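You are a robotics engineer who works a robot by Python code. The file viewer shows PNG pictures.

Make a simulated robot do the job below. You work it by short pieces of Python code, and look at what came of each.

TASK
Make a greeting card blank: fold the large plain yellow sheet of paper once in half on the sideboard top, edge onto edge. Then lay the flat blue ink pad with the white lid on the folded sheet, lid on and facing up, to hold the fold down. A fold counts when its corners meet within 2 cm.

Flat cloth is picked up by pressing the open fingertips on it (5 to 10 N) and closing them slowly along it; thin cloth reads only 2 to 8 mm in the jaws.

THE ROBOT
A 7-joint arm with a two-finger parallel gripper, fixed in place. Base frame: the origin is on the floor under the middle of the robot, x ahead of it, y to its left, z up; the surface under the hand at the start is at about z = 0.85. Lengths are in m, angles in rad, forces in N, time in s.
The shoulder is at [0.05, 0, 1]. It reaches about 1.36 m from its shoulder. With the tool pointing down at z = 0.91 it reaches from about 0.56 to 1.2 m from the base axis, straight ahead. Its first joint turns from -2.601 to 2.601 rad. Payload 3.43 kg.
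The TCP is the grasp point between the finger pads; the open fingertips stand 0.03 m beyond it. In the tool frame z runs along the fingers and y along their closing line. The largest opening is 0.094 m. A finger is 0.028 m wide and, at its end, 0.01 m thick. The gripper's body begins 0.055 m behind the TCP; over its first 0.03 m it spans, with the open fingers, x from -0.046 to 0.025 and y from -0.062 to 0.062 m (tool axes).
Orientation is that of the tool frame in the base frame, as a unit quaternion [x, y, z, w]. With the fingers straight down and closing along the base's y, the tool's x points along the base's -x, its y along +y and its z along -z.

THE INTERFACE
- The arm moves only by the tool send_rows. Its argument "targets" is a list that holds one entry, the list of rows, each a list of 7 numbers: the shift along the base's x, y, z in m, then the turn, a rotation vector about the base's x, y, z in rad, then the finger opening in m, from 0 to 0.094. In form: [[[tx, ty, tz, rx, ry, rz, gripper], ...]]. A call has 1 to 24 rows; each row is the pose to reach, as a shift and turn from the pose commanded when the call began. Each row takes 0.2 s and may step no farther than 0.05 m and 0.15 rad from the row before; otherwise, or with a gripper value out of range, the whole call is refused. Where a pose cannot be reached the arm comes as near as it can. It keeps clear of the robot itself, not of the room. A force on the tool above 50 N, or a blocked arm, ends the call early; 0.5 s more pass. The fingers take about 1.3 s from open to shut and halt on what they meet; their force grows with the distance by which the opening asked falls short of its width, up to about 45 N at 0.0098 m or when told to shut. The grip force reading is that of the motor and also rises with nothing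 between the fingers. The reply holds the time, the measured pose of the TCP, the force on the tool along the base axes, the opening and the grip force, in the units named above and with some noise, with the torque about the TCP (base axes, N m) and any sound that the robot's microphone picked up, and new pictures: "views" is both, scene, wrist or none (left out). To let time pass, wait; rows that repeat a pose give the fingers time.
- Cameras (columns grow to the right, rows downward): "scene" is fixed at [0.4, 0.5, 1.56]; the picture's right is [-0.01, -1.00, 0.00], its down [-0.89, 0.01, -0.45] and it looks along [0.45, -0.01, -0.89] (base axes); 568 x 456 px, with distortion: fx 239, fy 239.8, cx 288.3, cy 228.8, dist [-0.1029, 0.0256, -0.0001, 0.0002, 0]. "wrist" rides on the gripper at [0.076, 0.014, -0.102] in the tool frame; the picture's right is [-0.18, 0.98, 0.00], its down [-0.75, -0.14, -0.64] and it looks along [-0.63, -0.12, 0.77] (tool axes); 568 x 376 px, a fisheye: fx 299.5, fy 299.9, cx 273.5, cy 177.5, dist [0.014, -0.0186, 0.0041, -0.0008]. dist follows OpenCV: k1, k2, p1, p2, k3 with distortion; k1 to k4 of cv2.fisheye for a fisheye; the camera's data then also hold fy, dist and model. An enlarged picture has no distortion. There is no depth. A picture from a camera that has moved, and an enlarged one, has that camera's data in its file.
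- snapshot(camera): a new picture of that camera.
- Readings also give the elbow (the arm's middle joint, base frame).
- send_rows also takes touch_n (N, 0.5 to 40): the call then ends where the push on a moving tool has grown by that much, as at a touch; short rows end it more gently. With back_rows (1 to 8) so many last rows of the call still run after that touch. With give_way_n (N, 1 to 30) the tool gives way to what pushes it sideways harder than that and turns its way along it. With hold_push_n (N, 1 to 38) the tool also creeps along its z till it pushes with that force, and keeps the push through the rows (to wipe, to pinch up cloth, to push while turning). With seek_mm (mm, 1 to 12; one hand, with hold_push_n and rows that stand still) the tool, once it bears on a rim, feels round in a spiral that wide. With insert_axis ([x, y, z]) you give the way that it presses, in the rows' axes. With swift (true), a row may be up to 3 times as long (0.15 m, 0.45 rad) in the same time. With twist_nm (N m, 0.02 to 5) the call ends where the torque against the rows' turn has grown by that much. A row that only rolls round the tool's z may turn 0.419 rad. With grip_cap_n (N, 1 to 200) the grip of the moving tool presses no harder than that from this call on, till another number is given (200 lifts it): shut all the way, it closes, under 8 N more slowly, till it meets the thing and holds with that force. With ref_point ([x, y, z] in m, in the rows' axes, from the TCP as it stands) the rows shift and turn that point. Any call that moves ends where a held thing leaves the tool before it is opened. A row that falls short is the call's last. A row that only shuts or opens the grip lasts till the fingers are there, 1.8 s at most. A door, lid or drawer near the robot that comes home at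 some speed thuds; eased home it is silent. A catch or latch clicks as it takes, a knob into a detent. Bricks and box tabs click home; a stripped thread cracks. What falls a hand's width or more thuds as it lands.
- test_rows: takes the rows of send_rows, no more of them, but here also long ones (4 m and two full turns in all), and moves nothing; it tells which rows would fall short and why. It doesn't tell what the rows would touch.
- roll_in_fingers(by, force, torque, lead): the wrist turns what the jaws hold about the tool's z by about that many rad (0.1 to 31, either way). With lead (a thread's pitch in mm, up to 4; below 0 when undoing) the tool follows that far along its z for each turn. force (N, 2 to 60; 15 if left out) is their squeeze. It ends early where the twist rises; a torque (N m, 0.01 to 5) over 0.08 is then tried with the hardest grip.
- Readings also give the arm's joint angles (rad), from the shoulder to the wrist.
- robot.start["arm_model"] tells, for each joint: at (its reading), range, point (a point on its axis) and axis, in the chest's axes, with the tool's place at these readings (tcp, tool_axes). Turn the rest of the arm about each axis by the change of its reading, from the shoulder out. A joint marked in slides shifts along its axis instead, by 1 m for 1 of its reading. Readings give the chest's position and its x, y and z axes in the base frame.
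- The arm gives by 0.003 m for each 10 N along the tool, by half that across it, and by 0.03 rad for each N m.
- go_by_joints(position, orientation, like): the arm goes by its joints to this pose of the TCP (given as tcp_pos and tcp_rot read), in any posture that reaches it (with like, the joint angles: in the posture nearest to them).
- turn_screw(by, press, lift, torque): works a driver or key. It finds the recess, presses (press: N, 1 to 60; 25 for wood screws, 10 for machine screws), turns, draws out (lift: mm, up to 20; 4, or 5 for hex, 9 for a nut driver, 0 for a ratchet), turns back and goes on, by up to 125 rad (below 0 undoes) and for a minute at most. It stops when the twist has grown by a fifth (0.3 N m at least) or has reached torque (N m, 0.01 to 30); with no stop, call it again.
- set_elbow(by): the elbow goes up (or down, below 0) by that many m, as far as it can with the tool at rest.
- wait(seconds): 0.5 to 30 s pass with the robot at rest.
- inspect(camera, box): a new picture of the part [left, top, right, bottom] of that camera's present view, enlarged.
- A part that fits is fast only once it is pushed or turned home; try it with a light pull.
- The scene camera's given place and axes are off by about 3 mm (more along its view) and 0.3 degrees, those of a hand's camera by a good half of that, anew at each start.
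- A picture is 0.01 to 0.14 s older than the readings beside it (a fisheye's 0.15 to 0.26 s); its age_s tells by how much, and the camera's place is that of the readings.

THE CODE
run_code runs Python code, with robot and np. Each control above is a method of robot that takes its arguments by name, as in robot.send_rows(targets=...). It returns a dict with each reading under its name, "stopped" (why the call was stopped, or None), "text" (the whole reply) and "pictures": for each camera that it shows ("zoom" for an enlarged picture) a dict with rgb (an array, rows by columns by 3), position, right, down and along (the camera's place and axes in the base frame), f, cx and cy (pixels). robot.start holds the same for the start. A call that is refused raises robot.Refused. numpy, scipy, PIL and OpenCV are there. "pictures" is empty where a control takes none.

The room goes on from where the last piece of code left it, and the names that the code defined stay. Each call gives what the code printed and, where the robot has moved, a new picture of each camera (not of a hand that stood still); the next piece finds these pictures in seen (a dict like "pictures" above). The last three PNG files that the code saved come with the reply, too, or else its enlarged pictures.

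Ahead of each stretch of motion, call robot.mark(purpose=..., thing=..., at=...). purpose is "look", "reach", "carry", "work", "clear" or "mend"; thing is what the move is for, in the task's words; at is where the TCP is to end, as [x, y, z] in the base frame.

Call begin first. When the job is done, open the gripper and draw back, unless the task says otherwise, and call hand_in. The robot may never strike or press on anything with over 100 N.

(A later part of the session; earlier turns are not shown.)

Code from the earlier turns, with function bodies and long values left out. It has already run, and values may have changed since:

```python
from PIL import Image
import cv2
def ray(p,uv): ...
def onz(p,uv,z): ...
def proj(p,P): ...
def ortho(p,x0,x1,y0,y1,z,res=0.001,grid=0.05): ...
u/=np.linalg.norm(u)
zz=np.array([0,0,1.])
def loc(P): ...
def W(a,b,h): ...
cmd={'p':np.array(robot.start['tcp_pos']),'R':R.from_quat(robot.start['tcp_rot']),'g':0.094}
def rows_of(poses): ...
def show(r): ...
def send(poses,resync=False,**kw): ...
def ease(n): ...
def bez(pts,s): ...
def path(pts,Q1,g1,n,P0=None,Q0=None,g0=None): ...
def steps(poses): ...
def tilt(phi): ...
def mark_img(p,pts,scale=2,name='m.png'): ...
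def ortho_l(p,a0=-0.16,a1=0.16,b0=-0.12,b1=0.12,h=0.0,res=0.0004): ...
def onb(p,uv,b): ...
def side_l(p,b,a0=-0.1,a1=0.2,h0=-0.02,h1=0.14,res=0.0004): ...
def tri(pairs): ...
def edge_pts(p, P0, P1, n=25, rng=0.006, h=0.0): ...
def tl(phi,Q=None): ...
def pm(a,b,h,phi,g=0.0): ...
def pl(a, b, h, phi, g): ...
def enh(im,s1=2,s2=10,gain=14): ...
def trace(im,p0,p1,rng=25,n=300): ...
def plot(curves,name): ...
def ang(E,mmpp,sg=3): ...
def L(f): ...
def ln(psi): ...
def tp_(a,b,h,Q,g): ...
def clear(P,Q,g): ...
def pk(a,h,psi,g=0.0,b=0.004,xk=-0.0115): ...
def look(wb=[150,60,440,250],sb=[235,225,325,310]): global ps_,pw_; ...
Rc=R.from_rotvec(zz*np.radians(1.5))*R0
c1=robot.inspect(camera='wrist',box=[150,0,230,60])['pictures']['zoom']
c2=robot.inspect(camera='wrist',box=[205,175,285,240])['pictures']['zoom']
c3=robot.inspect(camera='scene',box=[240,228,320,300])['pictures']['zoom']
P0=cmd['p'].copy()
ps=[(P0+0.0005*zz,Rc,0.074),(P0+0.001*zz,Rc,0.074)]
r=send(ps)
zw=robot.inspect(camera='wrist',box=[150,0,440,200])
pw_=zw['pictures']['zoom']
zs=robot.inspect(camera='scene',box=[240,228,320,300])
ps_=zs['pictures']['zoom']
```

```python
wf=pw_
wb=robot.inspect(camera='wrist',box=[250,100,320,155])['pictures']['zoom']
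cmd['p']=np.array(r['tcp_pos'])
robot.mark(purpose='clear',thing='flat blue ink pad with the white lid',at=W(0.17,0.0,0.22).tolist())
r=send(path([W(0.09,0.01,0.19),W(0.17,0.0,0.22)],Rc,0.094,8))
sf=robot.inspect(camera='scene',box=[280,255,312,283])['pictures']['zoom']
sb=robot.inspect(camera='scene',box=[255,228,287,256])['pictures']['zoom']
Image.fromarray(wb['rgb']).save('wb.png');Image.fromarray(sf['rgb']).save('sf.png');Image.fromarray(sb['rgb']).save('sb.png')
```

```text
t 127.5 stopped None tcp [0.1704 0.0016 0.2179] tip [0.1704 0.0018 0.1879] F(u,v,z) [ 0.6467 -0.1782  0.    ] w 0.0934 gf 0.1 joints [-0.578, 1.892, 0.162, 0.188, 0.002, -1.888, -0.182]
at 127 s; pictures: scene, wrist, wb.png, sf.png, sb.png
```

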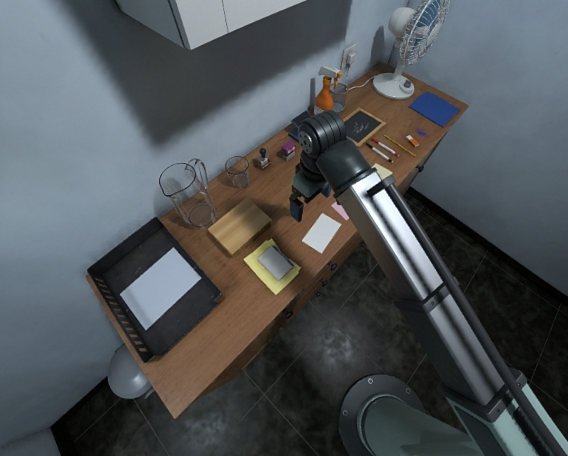

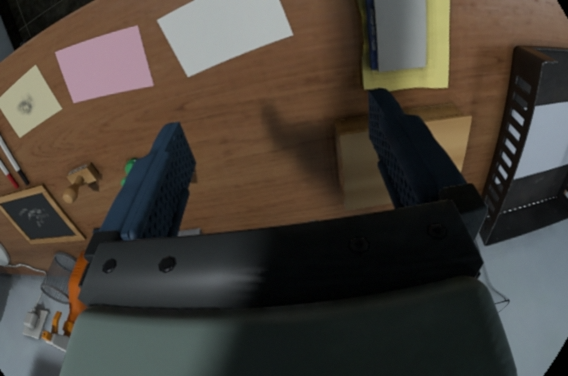

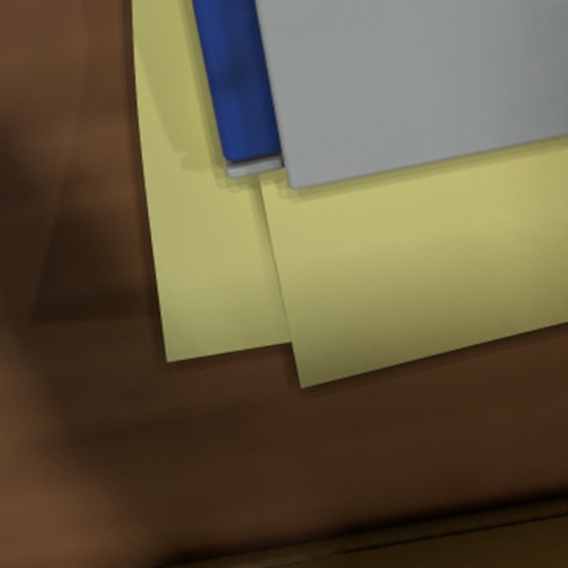

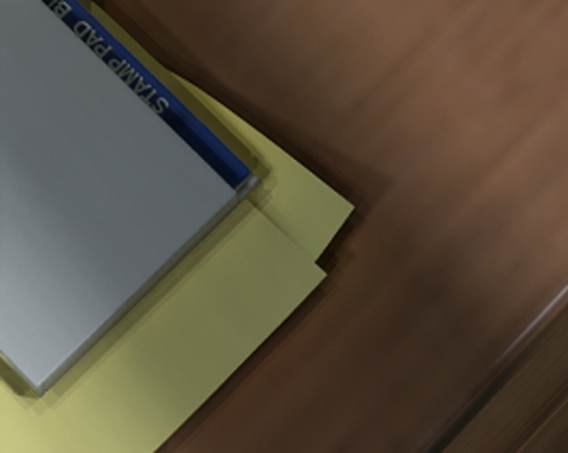

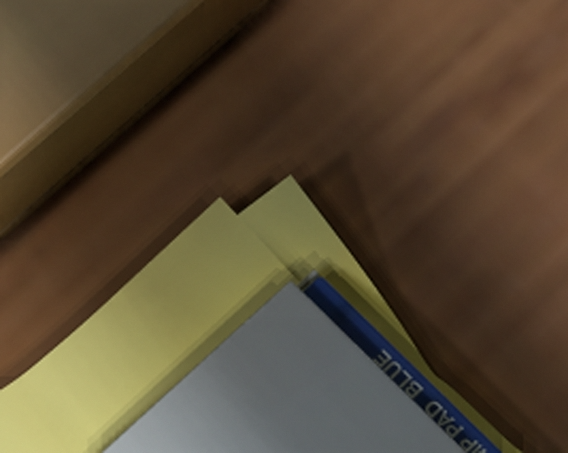

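```python
w9=robot.inspect(camera='wrist',box=[325,0,475,110])['pictures']['zoom']
Image.fromarray(w9['rgb']).save('w9.png')
res={}
for nm,prs in {'front up':[(sf,[327,274]),(wf,[190,29])],'front low':[(sf,[355,208]),(wf,[154,60])],'back up':[(sb,[221,197]),(wb,[301,388])],'back low':[(sb,[291,175]),(wb,[166,362])]}.items():
    X,e=tri(prs);res[nm]=loc(X)[0];print(nm,res[nm],np.round(e,1))
for k in ('front','back'):
    d=(res[k+' low']-res[k+' up'])*1000;print(k,d.round(1),np.linalg.norm(d).round(1))
for nm,p_,uv in (('front scene',sf,[[327,274],[355,208]]),('back scene',sb,[[221,197],[291,175]]),('front wrist',wf,[[190,29],[154,60]]),('back wrist',wb,[[301,388],[166,362]])):
    Z=loc(onz(p_,uv,0.86));print(nm,((Z[1]-Z[0])*1000).round(1))
# did anything else move?
a_=robot.start['pictures']['scene']['rgb'];b_=robot.snapshot(camera='scene')['pictures']['scene']['rgb']
Image.fromarray(cv2.resize(np.hstack([a_[110:400,70:360],b_[110:400,70:360]]),None,fx=2,fy=2,interpolation=cv2.INTER_CUBIC)).save('cmp.png')
```

```text
front up [ 0.0707 -0.0757  0.0069] [4.9 3.4]
front low [ 0.0856 -0.0693  0.0061] [4.  2.7]
back up [0.0648 0.0648 0.0261] [2.  3.4]
back low [0.0789 0.0569 0.0296] [1.7 2.9]
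front [14.9  6.4 -0.8] 16.2
back [14.1 -7.9  3.5] 16.5
front scene [14.5  6.4  0. ]
back scene [15.3 -6.7  0. ]
front wrist [14.6  6.1  0. ]
back wrist [15.6 -6.3  0. ]
at 127 s; pictures: w9.png, cmp.png
```

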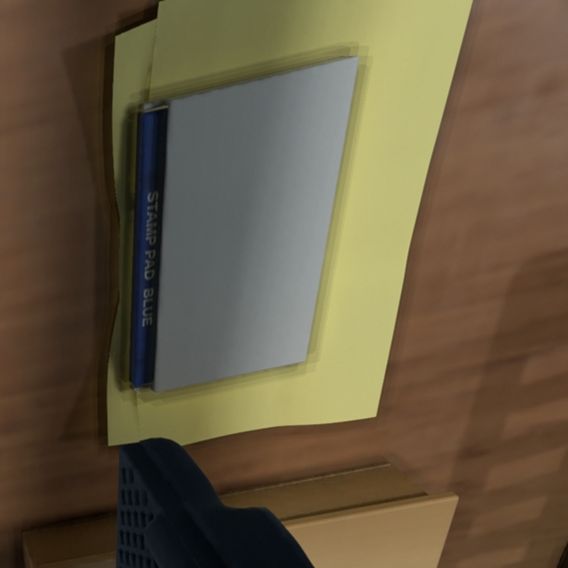

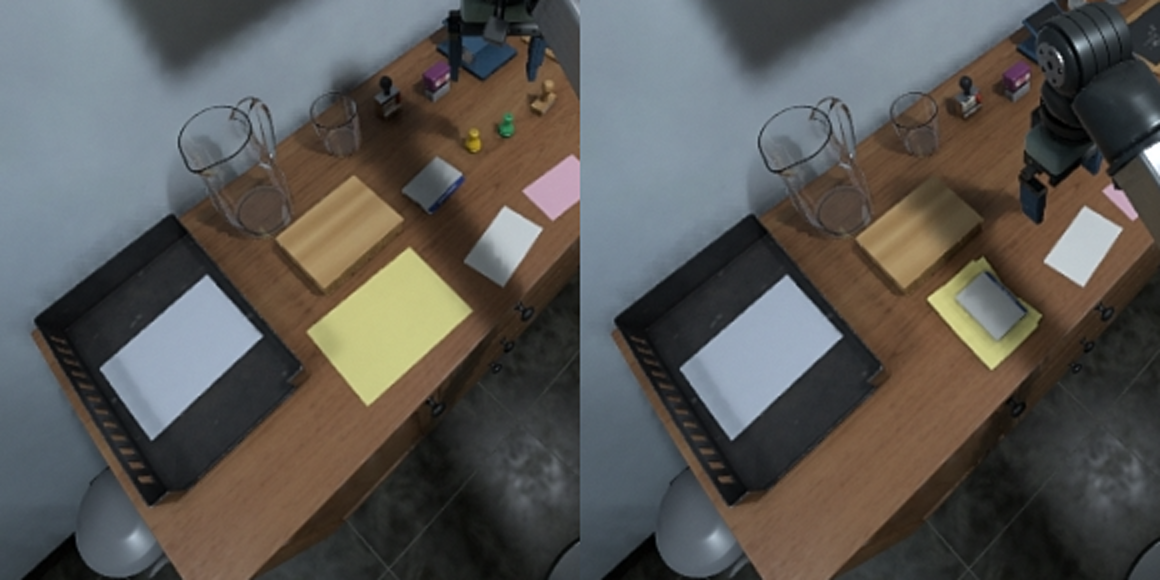

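Request:
hand_in()

```text
Handed in.
```

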